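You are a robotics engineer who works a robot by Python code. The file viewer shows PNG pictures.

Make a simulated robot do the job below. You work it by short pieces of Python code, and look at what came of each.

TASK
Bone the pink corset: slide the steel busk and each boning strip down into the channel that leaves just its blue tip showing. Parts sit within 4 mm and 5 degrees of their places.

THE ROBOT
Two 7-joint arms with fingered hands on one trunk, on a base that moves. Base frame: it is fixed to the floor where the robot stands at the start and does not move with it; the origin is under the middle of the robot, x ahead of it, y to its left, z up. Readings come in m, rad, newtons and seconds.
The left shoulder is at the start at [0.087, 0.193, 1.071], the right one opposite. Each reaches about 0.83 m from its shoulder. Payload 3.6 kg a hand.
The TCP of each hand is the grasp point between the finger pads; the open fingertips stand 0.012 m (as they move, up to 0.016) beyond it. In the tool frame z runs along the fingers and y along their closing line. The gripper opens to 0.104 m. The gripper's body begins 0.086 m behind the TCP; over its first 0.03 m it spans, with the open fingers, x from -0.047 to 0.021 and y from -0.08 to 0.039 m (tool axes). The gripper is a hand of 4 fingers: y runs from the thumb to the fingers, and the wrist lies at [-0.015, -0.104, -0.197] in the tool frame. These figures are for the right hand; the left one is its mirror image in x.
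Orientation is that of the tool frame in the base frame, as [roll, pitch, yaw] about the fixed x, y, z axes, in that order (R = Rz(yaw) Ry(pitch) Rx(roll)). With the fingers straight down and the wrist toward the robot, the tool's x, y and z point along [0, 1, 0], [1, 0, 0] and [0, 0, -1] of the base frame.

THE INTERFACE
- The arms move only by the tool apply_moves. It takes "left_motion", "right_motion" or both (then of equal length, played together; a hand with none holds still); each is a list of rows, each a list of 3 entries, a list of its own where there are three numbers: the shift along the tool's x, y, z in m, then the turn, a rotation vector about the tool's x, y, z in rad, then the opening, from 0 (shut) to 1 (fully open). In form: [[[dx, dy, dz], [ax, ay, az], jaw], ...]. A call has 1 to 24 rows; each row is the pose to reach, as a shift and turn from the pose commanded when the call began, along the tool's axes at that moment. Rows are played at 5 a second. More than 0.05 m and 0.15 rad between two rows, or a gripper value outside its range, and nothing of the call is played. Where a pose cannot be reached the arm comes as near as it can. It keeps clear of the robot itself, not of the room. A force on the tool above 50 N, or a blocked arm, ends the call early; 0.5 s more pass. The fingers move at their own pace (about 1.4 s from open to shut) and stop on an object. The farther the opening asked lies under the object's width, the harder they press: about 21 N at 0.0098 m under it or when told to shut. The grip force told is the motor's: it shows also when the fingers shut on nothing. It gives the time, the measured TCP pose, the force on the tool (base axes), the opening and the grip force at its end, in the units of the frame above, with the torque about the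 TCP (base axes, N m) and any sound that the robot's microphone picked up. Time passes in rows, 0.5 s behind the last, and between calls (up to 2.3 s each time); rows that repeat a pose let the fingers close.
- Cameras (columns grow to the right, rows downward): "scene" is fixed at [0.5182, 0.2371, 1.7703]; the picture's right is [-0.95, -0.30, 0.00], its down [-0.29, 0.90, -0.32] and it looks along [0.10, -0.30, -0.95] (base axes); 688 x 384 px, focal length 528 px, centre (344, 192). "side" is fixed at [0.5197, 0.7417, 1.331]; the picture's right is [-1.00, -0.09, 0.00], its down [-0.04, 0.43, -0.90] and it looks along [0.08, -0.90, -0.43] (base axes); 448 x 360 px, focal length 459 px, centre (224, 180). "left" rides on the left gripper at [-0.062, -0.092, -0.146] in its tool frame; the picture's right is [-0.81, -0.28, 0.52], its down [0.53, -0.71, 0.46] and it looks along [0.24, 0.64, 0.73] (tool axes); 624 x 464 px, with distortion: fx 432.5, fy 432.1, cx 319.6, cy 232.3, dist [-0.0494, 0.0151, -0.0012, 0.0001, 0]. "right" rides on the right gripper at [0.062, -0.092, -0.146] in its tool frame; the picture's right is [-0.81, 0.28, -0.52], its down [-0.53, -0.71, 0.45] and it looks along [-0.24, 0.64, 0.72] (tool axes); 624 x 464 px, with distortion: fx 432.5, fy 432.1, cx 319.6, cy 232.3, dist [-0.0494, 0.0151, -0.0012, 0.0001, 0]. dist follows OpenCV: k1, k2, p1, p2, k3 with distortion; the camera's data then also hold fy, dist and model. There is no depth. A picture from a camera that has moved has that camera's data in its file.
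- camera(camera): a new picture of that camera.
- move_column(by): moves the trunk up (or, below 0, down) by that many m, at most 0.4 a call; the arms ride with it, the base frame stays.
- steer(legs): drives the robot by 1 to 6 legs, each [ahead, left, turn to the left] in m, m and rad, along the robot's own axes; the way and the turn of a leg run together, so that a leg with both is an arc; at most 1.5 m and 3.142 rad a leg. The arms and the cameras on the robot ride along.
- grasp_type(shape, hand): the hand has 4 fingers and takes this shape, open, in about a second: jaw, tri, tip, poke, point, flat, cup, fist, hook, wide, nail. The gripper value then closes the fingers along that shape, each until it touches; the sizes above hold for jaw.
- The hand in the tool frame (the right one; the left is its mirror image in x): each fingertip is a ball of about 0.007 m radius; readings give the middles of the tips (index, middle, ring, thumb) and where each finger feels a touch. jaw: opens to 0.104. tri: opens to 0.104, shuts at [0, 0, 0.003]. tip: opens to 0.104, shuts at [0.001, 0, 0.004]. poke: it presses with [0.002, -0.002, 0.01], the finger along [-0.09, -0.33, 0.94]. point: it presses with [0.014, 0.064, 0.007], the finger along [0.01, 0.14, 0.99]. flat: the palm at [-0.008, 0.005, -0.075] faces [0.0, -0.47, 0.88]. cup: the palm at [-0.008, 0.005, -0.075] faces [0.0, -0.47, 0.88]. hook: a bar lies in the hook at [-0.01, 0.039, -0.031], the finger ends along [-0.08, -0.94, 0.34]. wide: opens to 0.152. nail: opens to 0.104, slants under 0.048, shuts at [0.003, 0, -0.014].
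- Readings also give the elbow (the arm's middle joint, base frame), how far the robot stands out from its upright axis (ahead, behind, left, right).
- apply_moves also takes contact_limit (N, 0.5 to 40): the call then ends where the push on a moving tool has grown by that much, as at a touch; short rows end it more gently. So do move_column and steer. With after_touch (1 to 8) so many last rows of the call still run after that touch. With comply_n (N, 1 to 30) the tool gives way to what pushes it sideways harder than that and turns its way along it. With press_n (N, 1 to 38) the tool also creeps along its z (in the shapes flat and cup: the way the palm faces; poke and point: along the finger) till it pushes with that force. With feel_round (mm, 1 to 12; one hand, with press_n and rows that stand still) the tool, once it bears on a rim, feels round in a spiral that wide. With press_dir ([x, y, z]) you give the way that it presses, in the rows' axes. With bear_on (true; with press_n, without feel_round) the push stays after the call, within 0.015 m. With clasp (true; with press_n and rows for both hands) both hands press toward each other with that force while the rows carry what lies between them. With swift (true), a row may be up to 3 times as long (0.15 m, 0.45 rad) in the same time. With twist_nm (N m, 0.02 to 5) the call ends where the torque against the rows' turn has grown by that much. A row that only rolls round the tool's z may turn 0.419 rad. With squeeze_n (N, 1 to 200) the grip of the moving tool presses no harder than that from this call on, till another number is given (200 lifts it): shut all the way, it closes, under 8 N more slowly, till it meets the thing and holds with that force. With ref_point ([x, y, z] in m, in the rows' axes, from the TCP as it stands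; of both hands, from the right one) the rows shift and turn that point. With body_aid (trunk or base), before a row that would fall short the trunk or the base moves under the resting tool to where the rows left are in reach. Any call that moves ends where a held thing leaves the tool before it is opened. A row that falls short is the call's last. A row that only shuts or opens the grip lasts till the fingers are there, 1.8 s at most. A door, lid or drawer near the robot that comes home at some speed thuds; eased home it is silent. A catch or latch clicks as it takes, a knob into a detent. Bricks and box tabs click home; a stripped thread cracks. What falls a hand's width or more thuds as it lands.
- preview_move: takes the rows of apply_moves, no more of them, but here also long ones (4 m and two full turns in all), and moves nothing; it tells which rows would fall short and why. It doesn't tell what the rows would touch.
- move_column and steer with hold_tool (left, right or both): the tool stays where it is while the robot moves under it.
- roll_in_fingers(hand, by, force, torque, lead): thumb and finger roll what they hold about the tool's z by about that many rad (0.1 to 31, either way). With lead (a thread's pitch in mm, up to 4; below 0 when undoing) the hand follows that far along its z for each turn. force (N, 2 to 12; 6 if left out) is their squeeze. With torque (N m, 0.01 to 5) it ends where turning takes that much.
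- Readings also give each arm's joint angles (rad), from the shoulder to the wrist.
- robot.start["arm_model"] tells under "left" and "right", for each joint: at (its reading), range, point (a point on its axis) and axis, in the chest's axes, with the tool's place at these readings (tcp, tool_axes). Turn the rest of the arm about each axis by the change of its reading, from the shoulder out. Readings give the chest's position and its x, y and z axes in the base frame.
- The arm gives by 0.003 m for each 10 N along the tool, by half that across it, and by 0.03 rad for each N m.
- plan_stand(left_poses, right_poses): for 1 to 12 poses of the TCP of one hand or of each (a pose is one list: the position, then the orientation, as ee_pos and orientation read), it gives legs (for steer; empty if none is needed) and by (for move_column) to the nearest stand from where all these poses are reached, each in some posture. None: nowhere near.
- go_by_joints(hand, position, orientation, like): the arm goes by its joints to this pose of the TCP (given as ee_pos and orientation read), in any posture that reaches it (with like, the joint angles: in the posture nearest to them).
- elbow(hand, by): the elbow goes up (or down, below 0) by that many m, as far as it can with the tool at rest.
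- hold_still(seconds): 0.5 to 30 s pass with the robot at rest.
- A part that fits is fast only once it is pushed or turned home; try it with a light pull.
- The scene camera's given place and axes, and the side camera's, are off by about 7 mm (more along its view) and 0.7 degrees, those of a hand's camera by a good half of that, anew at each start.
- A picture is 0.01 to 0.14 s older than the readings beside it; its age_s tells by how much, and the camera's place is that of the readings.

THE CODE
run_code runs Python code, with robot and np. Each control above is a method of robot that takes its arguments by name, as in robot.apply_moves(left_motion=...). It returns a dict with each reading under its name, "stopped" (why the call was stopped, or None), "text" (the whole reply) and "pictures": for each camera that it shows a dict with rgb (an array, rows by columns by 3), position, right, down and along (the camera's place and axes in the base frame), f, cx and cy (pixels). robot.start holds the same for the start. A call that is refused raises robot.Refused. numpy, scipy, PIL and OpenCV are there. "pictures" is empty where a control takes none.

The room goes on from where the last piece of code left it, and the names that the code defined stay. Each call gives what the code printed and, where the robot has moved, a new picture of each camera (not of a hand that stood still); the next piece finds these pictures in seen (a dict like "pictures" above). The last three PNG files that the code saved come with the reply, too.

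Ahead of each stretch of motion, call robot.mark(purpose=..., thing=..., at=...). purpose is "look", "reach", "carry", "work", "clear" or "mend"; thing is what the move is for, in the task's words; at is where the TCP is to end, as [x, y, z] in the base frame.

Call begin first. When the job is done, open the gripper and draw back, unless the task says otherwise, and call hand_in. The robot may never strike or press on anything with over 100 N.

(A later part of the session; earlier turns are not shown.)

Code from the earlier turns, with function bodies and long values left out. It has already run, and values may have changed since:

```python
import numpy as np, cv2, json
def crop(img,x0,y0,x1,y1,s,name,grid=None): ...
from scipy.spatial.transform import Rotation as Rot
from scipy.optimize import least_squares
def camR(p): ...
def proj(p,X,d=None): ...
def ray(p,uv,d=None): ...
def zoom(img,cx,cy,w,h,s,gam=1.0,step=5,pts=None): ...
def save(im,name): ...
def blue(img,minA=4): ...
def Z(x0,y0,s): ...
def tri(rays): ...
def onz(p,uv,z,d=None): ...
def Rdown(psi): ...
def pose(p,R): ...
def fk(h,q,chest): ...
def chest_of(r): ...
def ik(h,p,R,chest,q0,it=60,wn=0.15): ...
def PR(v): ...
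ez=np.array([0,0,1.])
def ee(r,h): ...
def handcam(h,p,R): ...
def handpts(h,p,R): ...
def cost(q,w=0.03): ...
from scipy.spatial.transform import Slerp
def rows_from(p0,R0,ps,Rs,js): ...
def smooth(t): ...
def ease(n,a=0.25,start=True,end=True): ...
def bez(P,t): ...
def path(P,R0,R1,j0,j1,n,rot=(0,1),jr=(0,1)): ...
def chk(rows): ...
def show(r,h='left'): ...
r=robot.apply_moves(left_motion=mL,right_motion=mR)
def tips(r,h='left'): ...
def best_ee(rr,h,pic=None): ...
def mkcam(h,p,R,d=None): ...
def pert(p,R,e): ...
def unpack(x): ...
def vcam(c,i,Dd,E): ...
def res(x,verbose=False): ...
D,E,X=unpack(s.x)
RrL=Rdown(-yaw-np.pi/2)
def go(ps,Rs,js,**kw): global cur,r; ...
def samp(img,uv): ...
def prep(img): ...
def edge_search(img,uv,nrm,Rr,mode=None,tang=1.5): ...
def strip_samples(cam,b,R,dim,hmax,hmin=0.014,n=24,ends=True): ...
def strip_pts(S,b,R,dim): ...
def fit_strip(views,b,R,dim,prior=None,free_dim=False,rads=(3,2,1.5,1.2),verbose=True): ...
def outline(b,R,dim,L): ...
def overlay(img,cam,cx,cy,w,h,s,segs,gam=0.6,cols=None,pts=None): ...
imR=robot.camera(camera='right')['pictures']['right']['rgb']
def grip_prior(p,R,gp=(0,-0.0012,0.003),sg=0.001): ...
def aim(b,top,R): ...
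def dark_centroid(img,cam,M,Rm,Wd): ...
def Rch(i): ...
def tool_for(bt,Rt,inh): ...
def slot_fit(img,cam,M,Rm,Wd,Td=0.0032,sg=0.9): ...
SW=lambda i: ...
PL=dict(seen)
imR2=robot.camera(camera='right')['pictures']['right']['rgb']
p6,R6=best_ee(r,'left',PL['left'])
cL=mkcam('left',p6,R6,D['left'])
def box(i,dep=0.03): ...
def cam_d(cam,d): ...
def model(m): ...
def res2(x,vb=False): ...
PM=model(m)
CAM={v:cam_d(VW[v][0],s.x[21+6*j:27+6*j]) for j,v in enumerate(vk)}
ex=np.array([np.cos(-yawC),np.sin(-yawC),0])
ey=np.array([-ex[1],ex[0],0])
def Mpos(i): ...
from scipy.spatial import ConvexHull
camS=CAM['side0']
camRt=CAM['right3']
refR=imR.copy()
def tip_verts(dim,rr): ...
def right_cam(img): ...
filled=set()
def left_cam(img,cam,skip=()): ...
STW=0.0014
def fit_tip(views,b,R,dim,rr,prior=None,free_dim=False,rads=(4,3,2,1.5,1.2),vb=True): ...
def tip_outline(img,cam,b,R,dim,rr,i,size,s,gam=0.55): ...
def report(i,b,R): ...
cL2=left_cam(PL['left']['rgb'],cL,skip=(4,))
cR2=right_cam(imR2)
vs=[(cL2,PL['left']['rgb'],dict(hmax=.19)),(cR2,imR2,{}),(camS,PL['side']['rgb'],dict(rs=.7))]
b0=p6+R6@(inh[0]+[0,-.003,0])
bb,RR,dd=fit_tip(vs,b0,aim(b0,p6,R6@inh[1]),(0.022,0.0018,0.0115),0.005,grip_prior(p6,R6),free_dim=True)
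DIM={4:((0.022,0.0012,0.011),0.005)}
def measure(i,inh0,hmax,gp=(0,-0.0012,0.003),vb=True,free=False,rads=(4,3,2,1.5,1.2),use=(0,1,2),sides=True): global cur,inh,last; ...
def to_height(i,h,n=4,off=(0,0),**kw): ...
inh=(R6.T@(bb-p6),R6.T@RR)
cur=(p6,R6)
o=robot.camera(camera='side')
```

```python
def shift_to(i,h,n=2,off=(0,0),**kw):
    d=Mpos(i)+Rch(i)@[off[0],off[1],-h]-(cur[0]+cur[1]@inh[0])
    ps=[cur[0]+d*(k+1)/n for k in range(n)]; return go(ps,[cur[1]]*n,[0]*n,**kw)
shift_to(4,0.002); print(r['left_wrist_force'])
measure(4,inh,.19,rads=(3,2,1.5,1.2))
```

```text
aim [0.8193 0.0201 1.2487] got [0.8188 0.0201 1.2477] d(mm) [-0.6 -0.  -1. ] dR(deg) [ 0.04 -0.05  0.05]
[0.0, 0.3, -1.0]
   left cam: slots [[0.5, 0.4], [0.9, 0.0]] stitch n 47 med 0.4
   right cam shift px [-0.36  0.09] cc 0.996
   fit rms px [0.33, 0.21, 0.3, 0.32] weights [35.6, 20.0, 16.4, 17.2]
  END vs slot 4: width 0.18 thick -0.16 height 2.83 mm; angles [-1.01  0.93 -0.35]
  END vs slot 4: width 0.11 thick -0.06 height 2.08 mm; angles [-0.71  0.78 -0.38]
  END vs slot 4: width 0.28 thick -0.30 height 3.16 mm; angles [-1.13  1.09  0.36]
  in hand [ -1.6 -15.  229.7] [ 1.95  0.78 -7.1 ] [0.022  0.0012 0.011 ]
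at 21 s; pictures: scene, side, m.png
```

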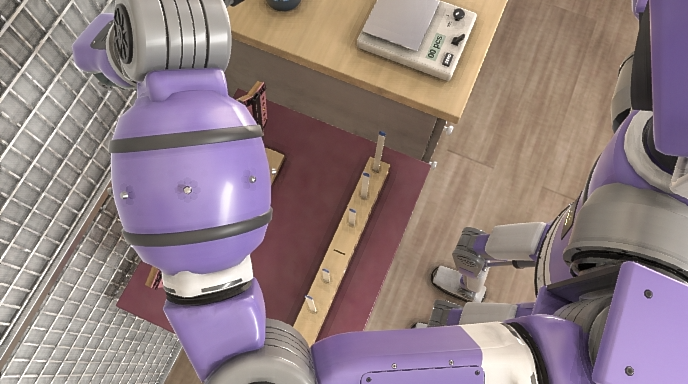

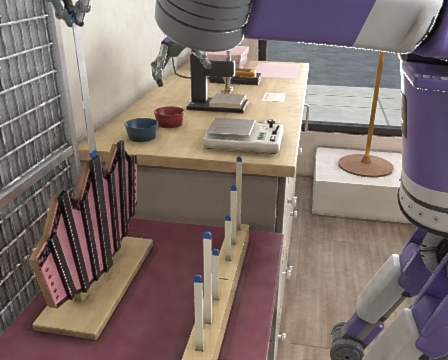

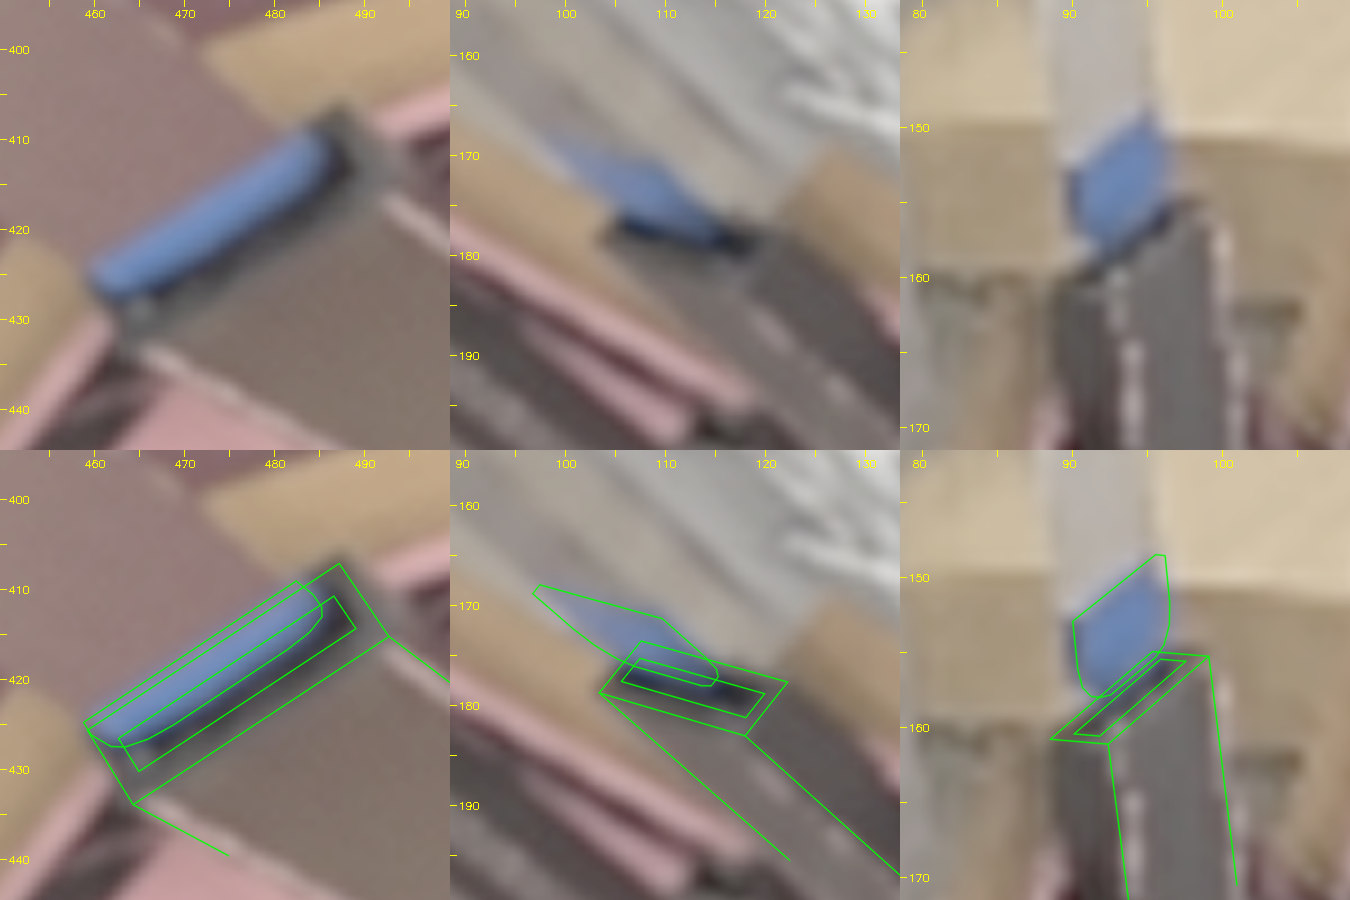

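```python
def grip_prior(p,R,gp=(0,-0.0012,0.003),sg=0.001):
    G=p+R@np.array(gp)
    return lambda b,RR:np.tile((RR.T@(G-b))[:2]/[4*sg,3*sg],40)
robot.mark(purpose='work',thing='steel busk',at=(Mpos(4)+[0,0,0.014]).tolist())
shift_to(4,-0.018,n=5,contact_limit=3); print(r['text'][:700])
imS=robot.camera(camera='side')['pictures']['side']['rgb']; imRn=robot.camera(camera='right')['pictures']['right']['rgb']; imL=robot.camera(camera='left')['pictures']['left']['rgb']
def peek(i):
    pics={c:robot.camera(camera=c)['pictures'][c] for c in ('left','right','side')}
    p,R=best_ee(r,'left',pics['left']); o=[]
    for c,cam,sz,s_ in (('left',mkcam('left',p,R,D['left']),90,5),('right',camRt,75,6),('side',camS,50,9)):
        u=proj(cam,Mpos(i)+[0,0,.005])[0]; o.append(zoom(pics[c]['rgb'],u[0],u[1],sz,sz,s_,0.55))
    save(np.hstack(o),'m.png'); return pics
_=peek(4)
```

```text
aim [0.8184 0.0198 1.2274] got [0.8193 0.0195 1.2283] d(mm) [ 0.9 -0.3  0.9] dR(deg) [-0.06 -0.08 -0.01]
time: 22.6
left_ee_pos: [0.8187, 0.019, 1.2286]
left_orientation: [3.09, -0.007, 1.355]
left_wrist_force: [-0.1, 0.0, -1.8]
left_moment: [0.01, 0.0, 0.02]
left_width: 0.0
left_grip_force: 20.8
left_shape: tri
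left_fingertips: [[-0.0088, 0.0048, 0.0033], [0.0083, 0.003, 0.0041], [0.0252, -0.0041, -0.0649], [-0.0002, -0.0068, 0.0023]]
left_touch: [[-0.0092, -0.0006, 0.0029], [0.0078, -0.0009, 0.0044], -, [-0.0004, -0.0032, 0.0032]]
left_joint angles: [1.866, 0.602, -1.148, 1.632, 1.082, -1.55, 0.81]
left_elbow: [0.5769, 0.2814, 1.2965]
right_ee_pos: [0.7074, -0.3039, 1.1006]
right_orientation: [-2.818, -0.831, 1.513]
right_wrist_force: [-0.3, 0.0, 0.4]
right_moment: [0.01, -0.03, 0.0]
right_wi
at 23 s; pictures: scene, left, side, m.png
```

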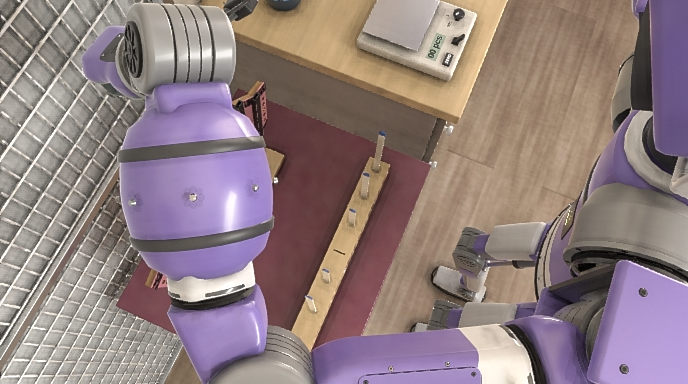

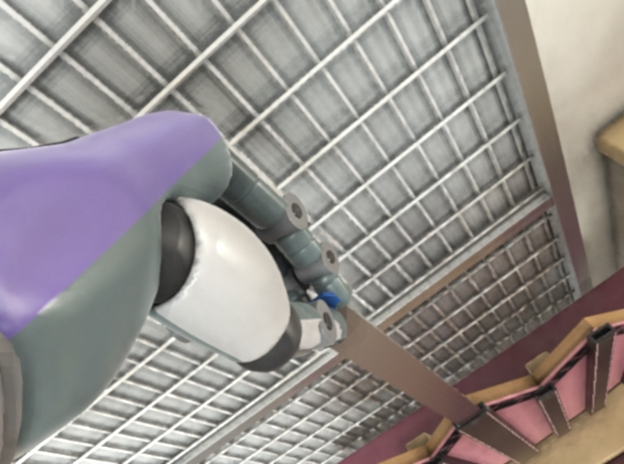

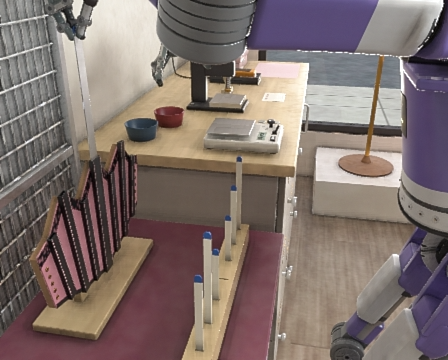

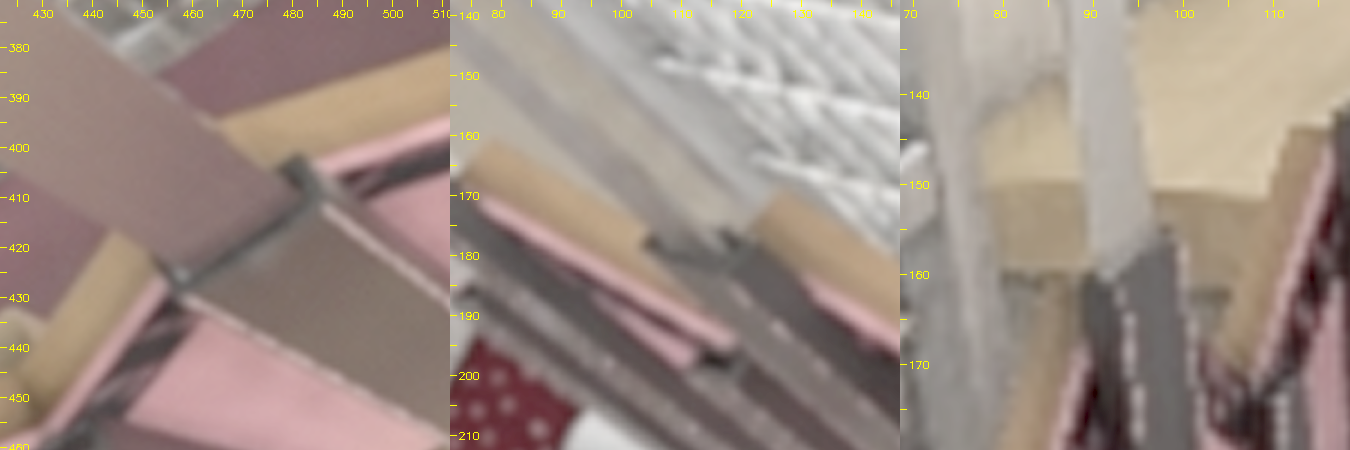

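```python
cur=best_ee(r,'left',seen['left'])
GP=np.array([-0.0003,-0.0012,0.003])
def slide(i,hg,n=20,lim=8,gp=None):
    gp=GP if gp is None else gp
    pt=Mpos(i)-Rch(i)[:,2]*hg-cur[1]@gp
    ps=[cur[0]+(pt-cur[0])*(k+1)/n for k in range(n)]
    return go(ps,[cur[1]]*n,[0]*n,contact_limit=lim)
slide(4,0.0115); show(r); _=peek(4)
```

```text
aim [0.8162 0.0206 1.0297] got [0.8161 0.0203 1.0292] d(mm) [-0.1 -0.3 -0.6] dR(deg) [-0.12  0.02 -0.11]
t 31.0 stopped None
   left_ee_pos [0.8162, 0.0208, 1.0288]
   left_orientation [3.09, -0.004, 1.353]
   left_wrist_force [0.2, -1.3, -1.0]
   left_moment [-0.04, -0.01, 0.01]
   left_width 0.0
   left_grip_force 20.4
   left_shape tri
   left_fingertips [[-0.0088, 0.0048, 0.0033], [0.0089, 0.002, 0.0037], [0.0252, -0.0041, -0.0649], [-0.0016, -0.0071, 0.0022]]
   left_touch [[-0.0094, 0.0, 0.0033], [0.0071, -0.002, 0.0043], None, [0.0002, -0.0023, 0.0036]]
   left_joint angles [1.515, 0.682, -1.309, 1.744, 0.77, -1.241, 0.967]
   left_elbow [0.5548, 0.3034, 1.2006]
at 31 s; pictures: scene, left, side, m.png
```

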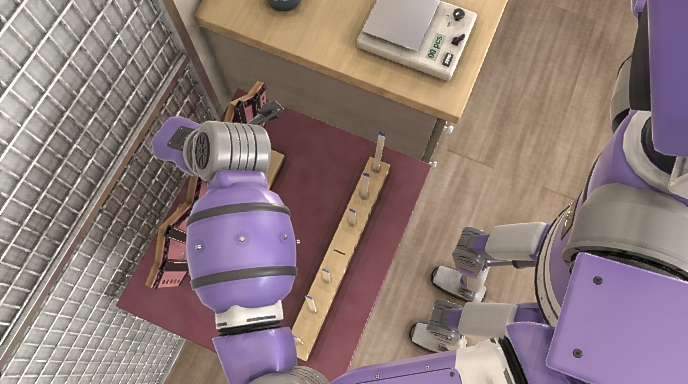

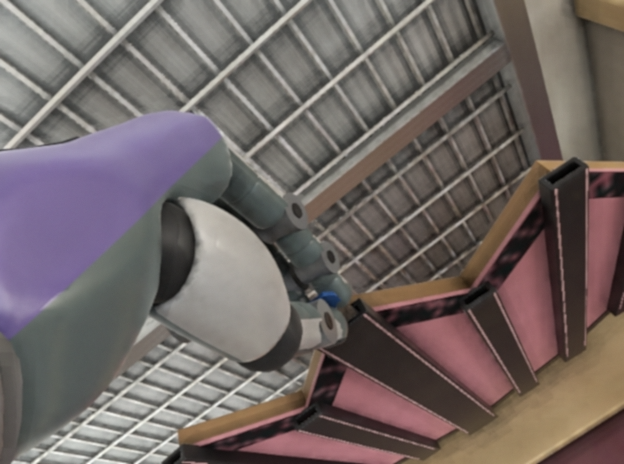

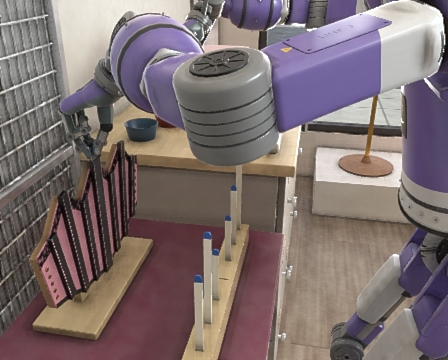

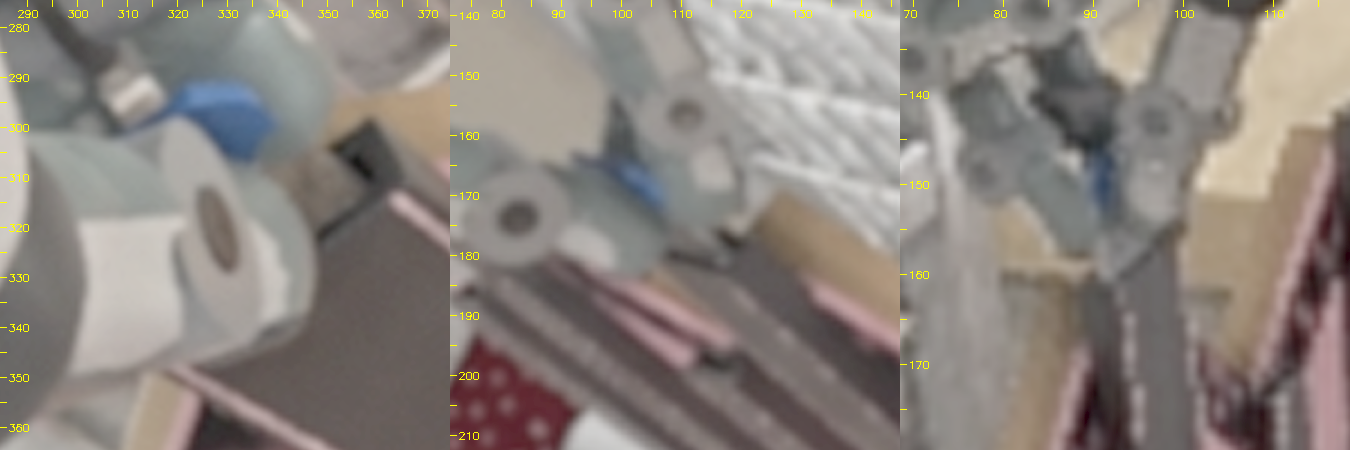

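```python
robot.mark(purpose='clear',thing='steel busk',at=(cur[0]+[0,0,0.04]).tolist())
p0=cur[0].copy()
go([p0+[0,0,-.001]],[cur[1]],[0.3]); show(r); _=peek(4)
```

```text
aim [0.8162 0.0206 1.0287] got [0.8163 0.0201 1.0277] d(mm) [ 0.1 -0.5 -1.1] dR(deg) [0.04 0.12 0.02]
t 31.7 stopped None
   left_ee_pos [0.8165, 0.0204, 1.0279]
   left_orientation [3.092, -0.008, 1.355]
   left_wrist_force [0.7, -0.1, -1.1]
   left_moment [0.01, 0.01, 0.0]
   left_width 0.0013
   left_grip_force 0.1
   left_shape tri
   left_fingertips [[-0.0078, 0.0065, 0.004], [0.0092, 0.0049, 0.0038], [0.0252, -0.0041, -0.0649], [-0.0007, -0.0104, 0.0038]]
   left_touch [None, None, None, [0.0005, -0.0027, 0.0025]]
   left_joint angles [1.513, 0.679, -1.311, 1.74, 0.768, -1.241, 0.969]
   left_elbow [0.5569, 0.3037, 1.2011]
at 32 s; pictures: scene, left, side, m.png
```

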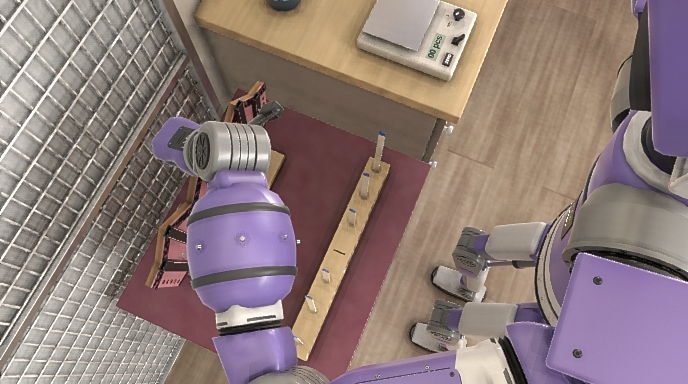

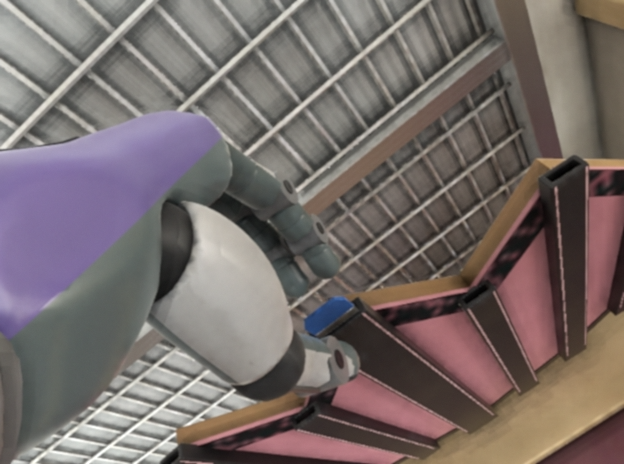

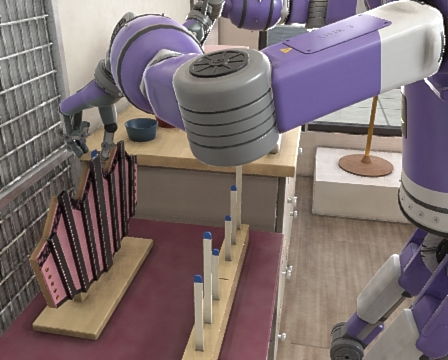

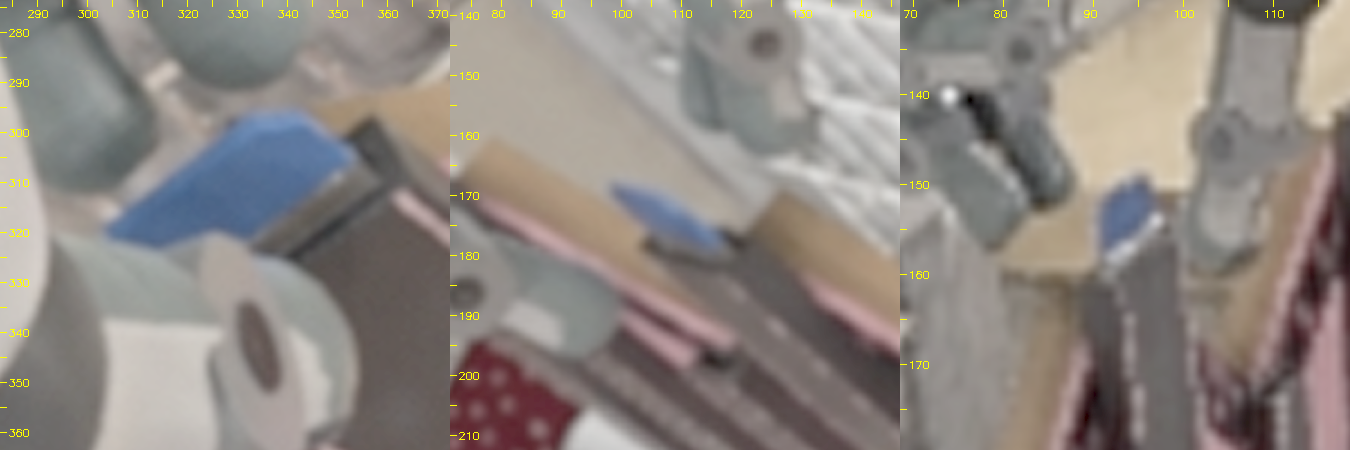

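```python
pics={c:robot.camera(camera=c)['pictures'][c] for c in ('left','right','side')}
p,R=best_ee(r,'left',pics['left'])
cL_=left_cam(pics['left']['rgb'],mkcam('left',p,R,D['left']),skip=(4,)); cR_=right_cam(pics['right']['rgb'])
Rup=Rch(4)@np.diag([-1,1,-1])
def hts(i,hs,W,hb=None):
    return [Mpos(i)+np.array([[-W/2,-.0006,-h],[W/2,-.0006,-h]])@Rch(i).T for h in hs]
sg=hts(4,[0,.003,.015],.022)+box(4)+box(5)
u=proj(cL_,Mpos(4))[0]
save(np.hstack([zoom(pics['left']['rgb'],u[0],u[1]-10,70,70,9,.5),overlay(pics['left']['rgb'],cL_,u[0],u[1]-10,70,70,9,sg,.5)]),'a.png')
u=proj(camS,Mpos(4))[0]
save(np.hstack([zoom(pics['side']['rgb'],u[0],u[1]-3,24,24,26,.6),overlay(pics['side']['rgb'],camS,u[0],u[1]-3,24,24,26,sg,.6)]),'b.png')
vs=[(cR_,pics['right']['rgb'],{}),(camS,pics['side']['rgb'],dict(rs=.7))]
bb,RR,dd=fit_tip(vs,Mpos(4)+[0,0,.014],Rup,DIM[4][0],.005,lambda b,R_:np.tile(Rot.from_matrix(Rup.T@R_).as_rotvec()/.02,20),free_dim=True,rads=(2,1.5,1.2)); print(Rch(4).T@(bb-Mpos(4))*1000,dd)
u=proj(cL_,PM['E4r'])[0]; save(zoom(pics['left']['rgb'],540,390,160,120,7,.5),'c.png')
```

```text
left cam: slots [[0.1, 0.6], [0.5, -0.1]] stitch n 95 med 0.5
   right cam shift px [-0.28  0.09] cc 0.995
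   fit rms px [0.26, 0.21] weights [24.5, 17.4]
[ -0.3284  -0.1974 -14.6712] [0.0218 0.0017 0.0107]
at 32 s; pictures: a.png, b.png, c.png
```

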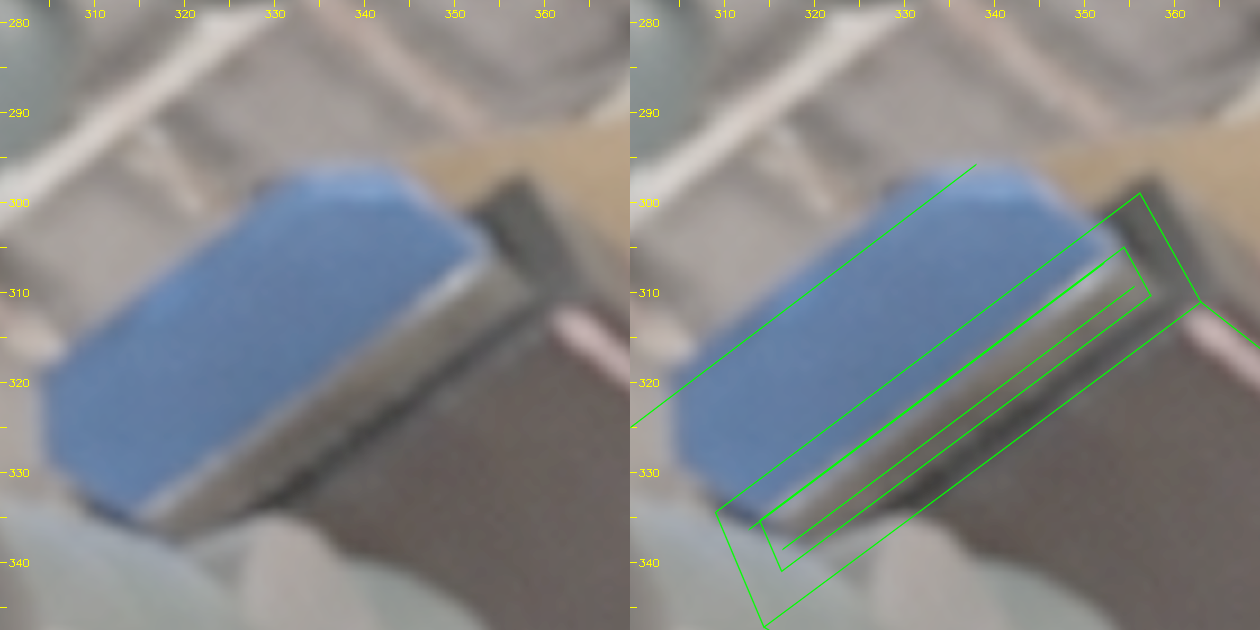

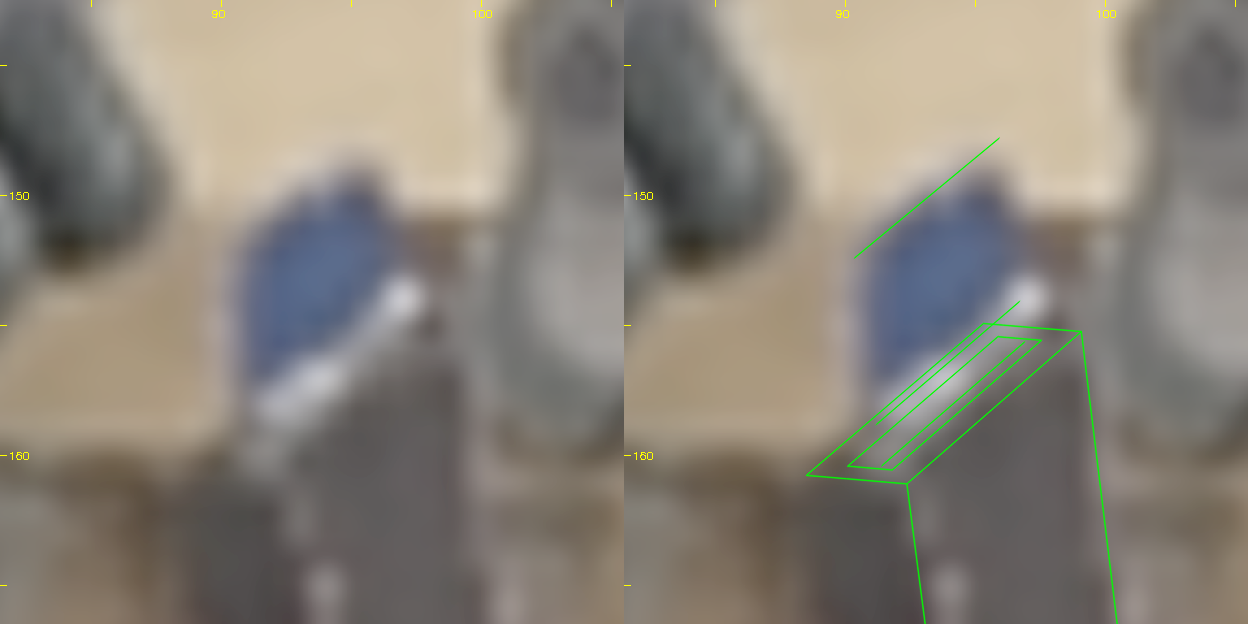

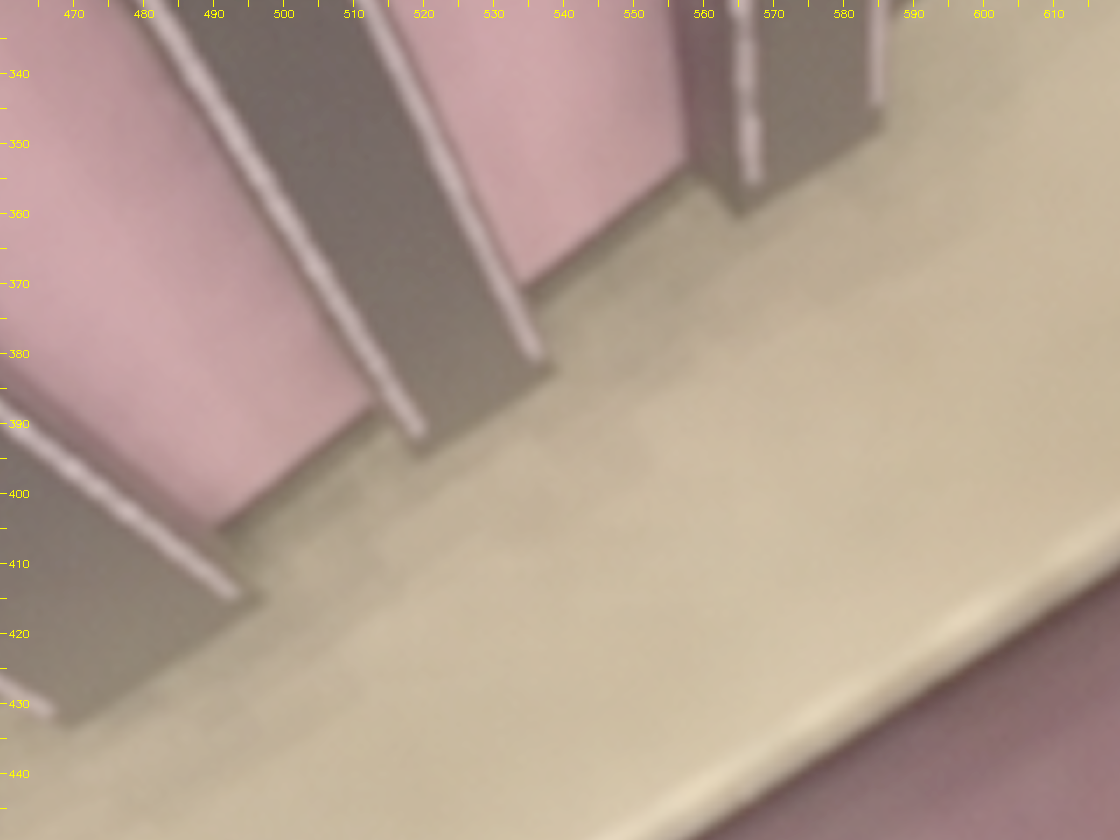

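```python
filled.add(4)
rk0=np.array([0.5859,0.0439,0])
for i in range(1,8): print(i,np.round([(X['T%d'%i]-rk0)@ex*1000,(X['T%d'%i]-rk0)@ey*1000,(X['B%d'%i]-rk0)@ex*1000,(X['B%d'%i]-rk0)@ey*1000],1))
def grasp_pt(s_):
    T=X['T%d'%s_]; return rk0+ex*((T-rk0)@ex)+ey*(0.0601*(4-s_)-0.0008)+ez*(T[2]-0.0015)
def to_rack(s_,up,n=16,thing='boning strip'):
    global cur
    cur=best_ee(r,'left',robot.camera(camera='left')['pictures']['left'])
    g=grasp_pt(s_); pre=g+[0,0,0.035]; p0=cur[0]
    robot.mark(purpose='clear',thing=thing,at=(p0+up*0.03).tolist())
    a=[p0+up*0.012,p0+up*0.03]
    top=max(p0[2]+0.075,1.085)
    ps,Rs,js=path([a[-1],np.r_[(p0+up*0.06)[:2]-ex[:2]*0.02,top],np.r_[pre[:2]+ex[:2]*0.02,max(top-0.02,pre[2]+.07)],pre],cur[1],RrL,0.3,0.3,n,rot=(0.05,0.92))
    ts=ease(n,start=False); 
    P=[a[-1],np.r_[(p0+up*0.06)[:2]-ex[:2]*0.02,top],np.r_[pre[:2]+ex[:2]*0.02,max(top-0.02,pre[2]+.07)],pre]
    sl=Slerp([0,1],Rot.from_matrix([cur[1],RrL]))
    ps=a+[bez(P,t) for t in ts]; Rs=[cur[1]]*2+[sl(float(np.clip((t-.03)/.95,0,1))).as_matrix() for t in ts]; js=[0.3]*len(ps)
    rows=rows_from(*cur,ps,Rs,js); print(chk(rows)); t=robot.preview_move(left_motion=rows)['text']; print(t.split('\n')[0])
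    assert 'every row is in reach' in t
    robot.mark(purpose='reach',thing=thing,at=g.tolist())
    go(ps,Rs,js); show(r)
to_rack(2,ez)
```

```text
1 [  0.2 177.1  -0.1 181.1]
2 [  0.6 116.3  -0.5 120.3]
3 [ 0.2 57.7 -0.1 59.6]
4 [-0.1  3.5  0.8  0. ]
5 [  0.5 -58.1   0.4 -60.1]
6 [   0.8 -117.4   -0.3 -119.9]
7 [   0.9 -184.6   -0.  -181.3]
(np.float64(0.0265), np.float64(0.109))
every row is in reach
aim [0.5982 0.1627 0.99  ] got [0.5975 0.1634 0.9894] d(mm) [-0.7  0.8 -0.6] dR(deg) [ 0.04 -0.28 -0.05]
t 36.2 stopped None
   left_ee_pos [0.5979, 0.1638, 0.9888]
   left_orientation [-3.14, -0.005, -0.098]
   left_wrist_force [-0.2, -0.7, 0.8]
   left_moment [0.05, 0.01, 0.02]
   left_width 0.0296
   left_grip_force 0.0
   left_shape tri
   left_fingertips [[-0.0091, 0.0229, 0.0043], [0.0089, 0.0214, 0.0042], [0.0242, -0.0068, -0.055], [0.0003, -0.0242, 0.0027]]
   left_joint angles [1.239, 1.363, -1.213, 2.054, 1.922, -1.052, -1.079]
   left_elbow [0.402, 0.4448, 1.2333]
at 36 s; pictures: scene, left, side
```

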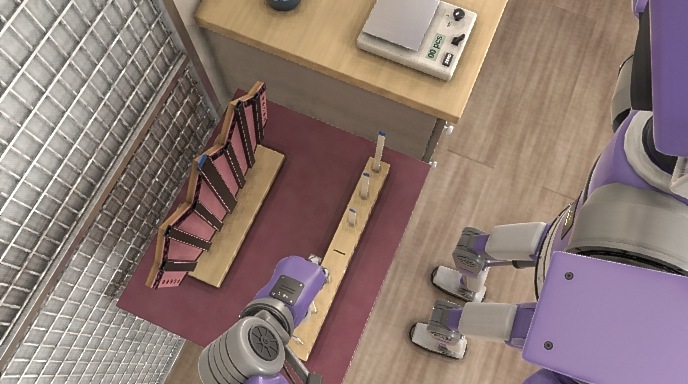

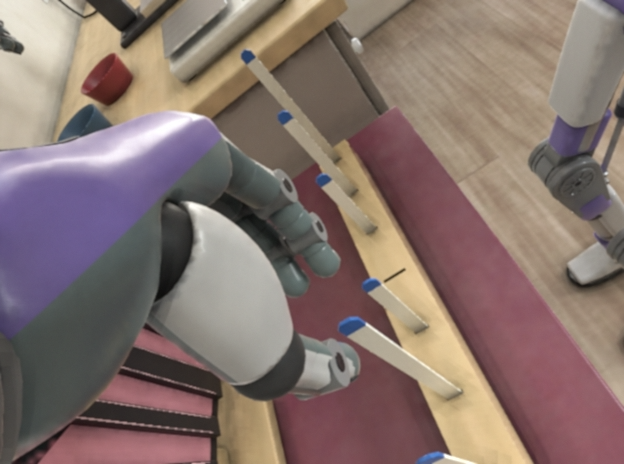

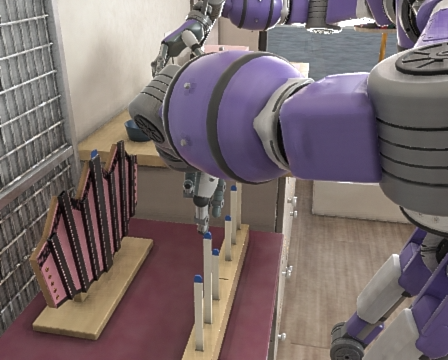

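```python
def pinch(s_,sq=10):
    global cur
    pic=robot.camera(camera='left')['pictures']['left']
    p,R=best_ee(r,'left',pic); cam=mkcam('left',p,R,D['left']); T=X['T%d'%s_]; u=proj(cam,T)[0]
    bl=min(blue(pic['rgb'],20),key=lambda b:np.hypot(b[0]-u[0],b[1]-u[1])); q=onz(cam,bl[:2],T[2])-T
    print('tip seen off by (mm, across rack / along rack)',np.round([q@ex*1000,q@ey*1000],1))
    assert np.linalg.norm(q)<0.004
    g=grasp_pt(s_)+ex*(q@ex)*0.7+ey*(q@ey)*0.5; cur=(p,R)
    robot.mark(purpose='reach',thing='boning strip',at=g.tolist())
    ps,Rs,js=path([p,g+[0,0,0.02],g],R,RrL,0.3,0.22,4)
    go(ps+[g],Rs+[RrL],js+[0.0],squeeze_n=sq); show(r)
pinch(2)
save(zoom(seen['left']['rgb'],370,335,200,140,6,0.7),'a.png')
```

```text
tip seen off by (mm, across rack / along rack) [-1.  -1.5]
aim [0.5974 0.162  0.955 ] got [0.5969 0.1631 0.9547] d(mm) [-0.5  1.1 -0.3] dR(deg) [-0.14  0.16 -0.11]
t 39.3 stopped None
   left_ee_pos [0.5969, 0.1639, 0.9543]
   left_orientation [3.139, 0.003, -0.101]
   left_wrist_force [-0.6, 0.0, 0.5]
   left_moment [0.0, 0.0, -0.02]
   left_width 0.0001
   left_grip_force 6.3
   left_shape tri
   left_fingertips [[-0.0075, 0.0025, 0.0033], [0.0089, 0.0045, 0.003], [0.0246, -0.0071, -0.0615], [0.0012, -0.0066, 0.0016]]
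   left_touch [[-0.0034, 0.0018, 0.0027], [0.0077, -0.0003, 0.0044], None, [0.0003, -0.0009, 0.0023]]
   left_joint angles [1.222, 1.332, -1.299, 2.005, 1.901, -0.981, -1.134]
   left_elbow [0.4071, 0.443, 1.2231]
at 39 s; pictures: scene, left, side, a.png
```

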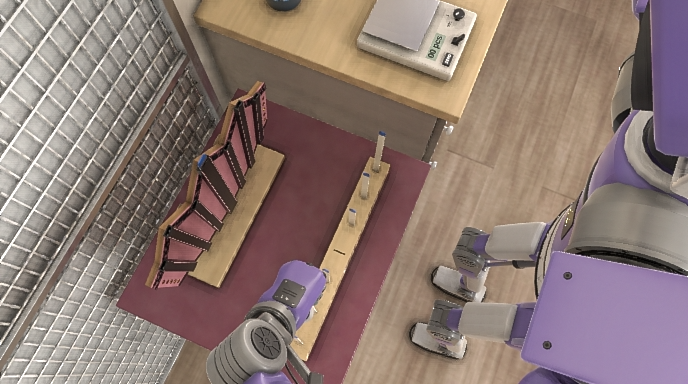

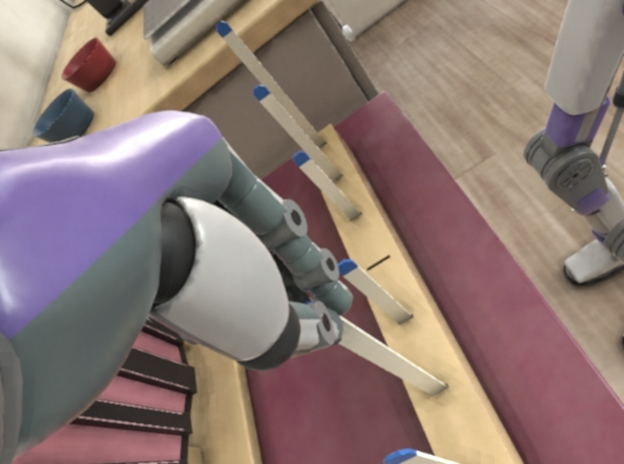

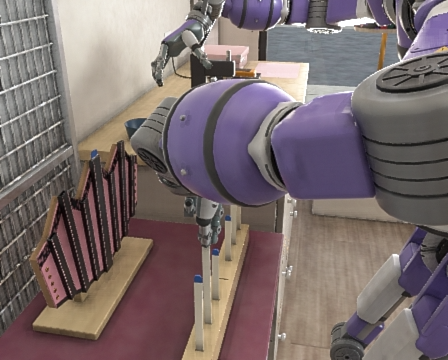

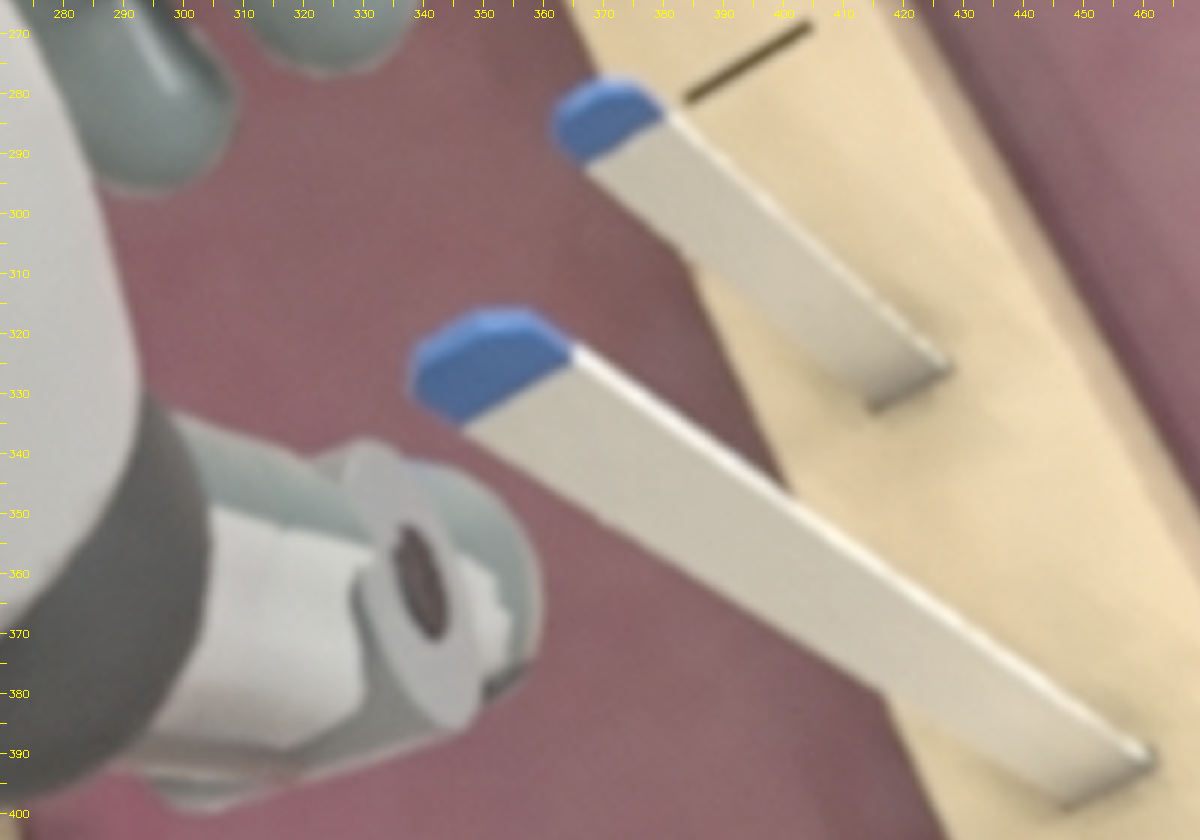

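```python
save(zoom(seen['left']['rgb'],370,335,200,140,6,0.7),'a.png')
save(zoom(seen['side']['rgb'],208,265,50,130,8,0.7),'b.png')
imx=robot.camera(camera='right')['pictures']['right']['rgb']; save(zoom(imx,50,360,100,80,8,0.7),'c.png')
```

```text
at 39 s; pictures: a.png, b.png, c.png
```

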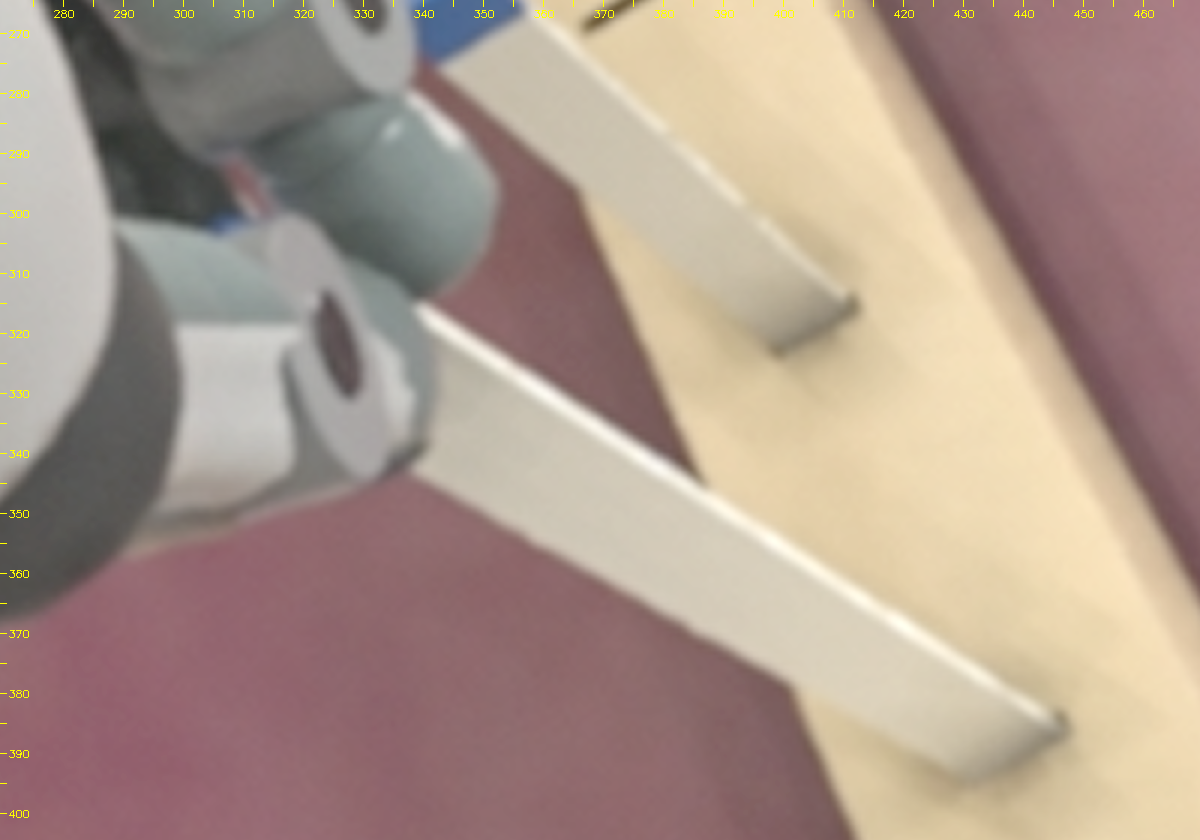

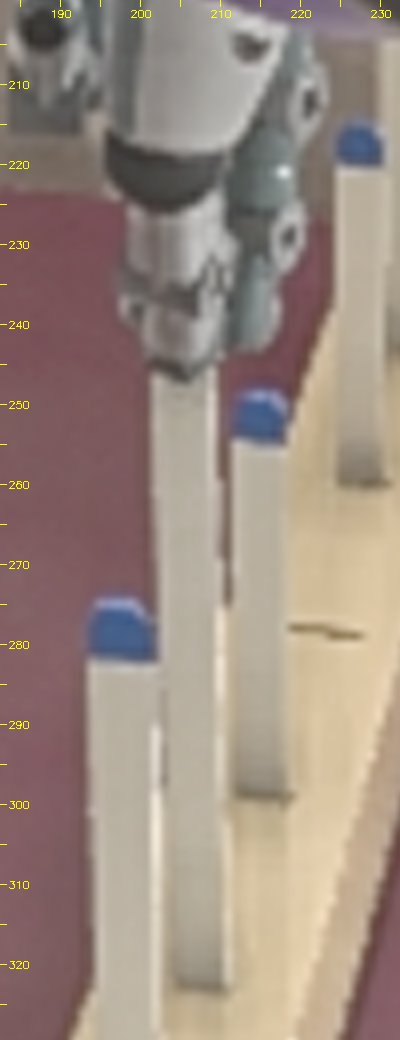

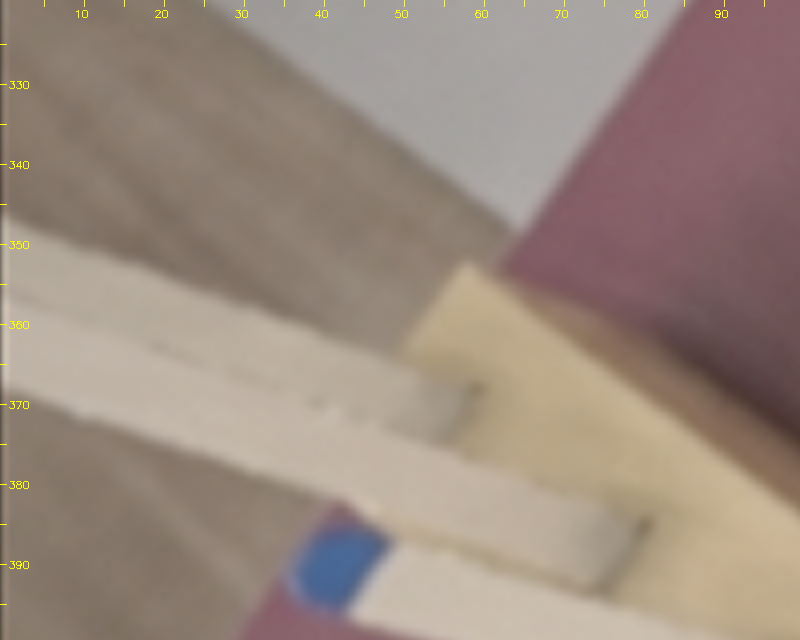

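```python
robot.mark(purpose='mend',thing='boning strip',at=cur[0].tolist())
r=robot.grasp_type(shape='tip',hand='left'); show(r)
pic=robot.camera(camera='left')['pictures']['left']
p,R=best_ee(r,'left',pic); cam=mkcam('left',p,R,D['left'])
bl=blue(pic['rgb'],20); print(bl)
ims=robot.camera(camera='side')['pictures']['side']['rgb']; print(blue(ims))
save(zoom(pic['rgb'],350,300,260,260,4,0.7,pts=proj(cam,np.r_[tips(r),[X['T2']]])),'a.png')
```

```text
t 40.2 stopped None
   left_ee_pos [0.597, 0.1641, 0.9544]
   left_orientation [3.139, 0.003, -0.101]
   left_wrist_force [0.2, -0.3, 0.3]
   left_moment [-0.01, 0.0, 0.03]
   left_width 0.0956
   left_grip_force 0.1
   left_shape tip
   left_fingertips [[-0.0012, 0.0536, 0.0042], [0.0096, -0.005, -0.044], [0.0253, -0.0068, -0.0564], [0.0009, -0.0569, 0.0029]]
   left_joint angles [1.222, 1.332, -1.299, 2.005, 1.901, -0.981, -1.133]
   left_elbow [0.4078, 0.4431, 1.2273]
[(np.float64(222.8263201083949), np.float64(27.876223736188244), np.int32(143)), (np.float64(260.25035442613455), np.float64(91.55241695757557), np.int32(158)), (np.float64(38.55282935455349), np.float64(125.68921308576479), np.int32(20)), (np.float64(300.1722612349124), np.float64(157.1488932108021), np.int32(157)), (np.float64(345.5439671061959), np.float64(265.528276383572), np.int32(221)), (np.float64(311.70151244980946), np.float64(297.9261520830928), np.int32(482)), (np.float64(403.593428833898), np.float64(454.1834773497159), np.int32(257))]
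[(np.float64(128.89680804547442), np.float64(123.4897245299519), np.int32(10)), (np.float64(93.58578640776699), np.float64(153.4234563106796), np.int32(33)), (np.float64(227.402789400279), np.float64(217.31380753138077), np.int32(21)), (np.float64(209.45655899802247), np.float64(234.53777191825978), np.int32(22)), (np.float64(215.309511251758), np.float64(251.51898734177203), np.int32(29)), (np.float64(197.85851423584597), np.float64(278.2583178793498), np.int32(46))]
at 41 s; pictures: scene, left, side, a.png
```

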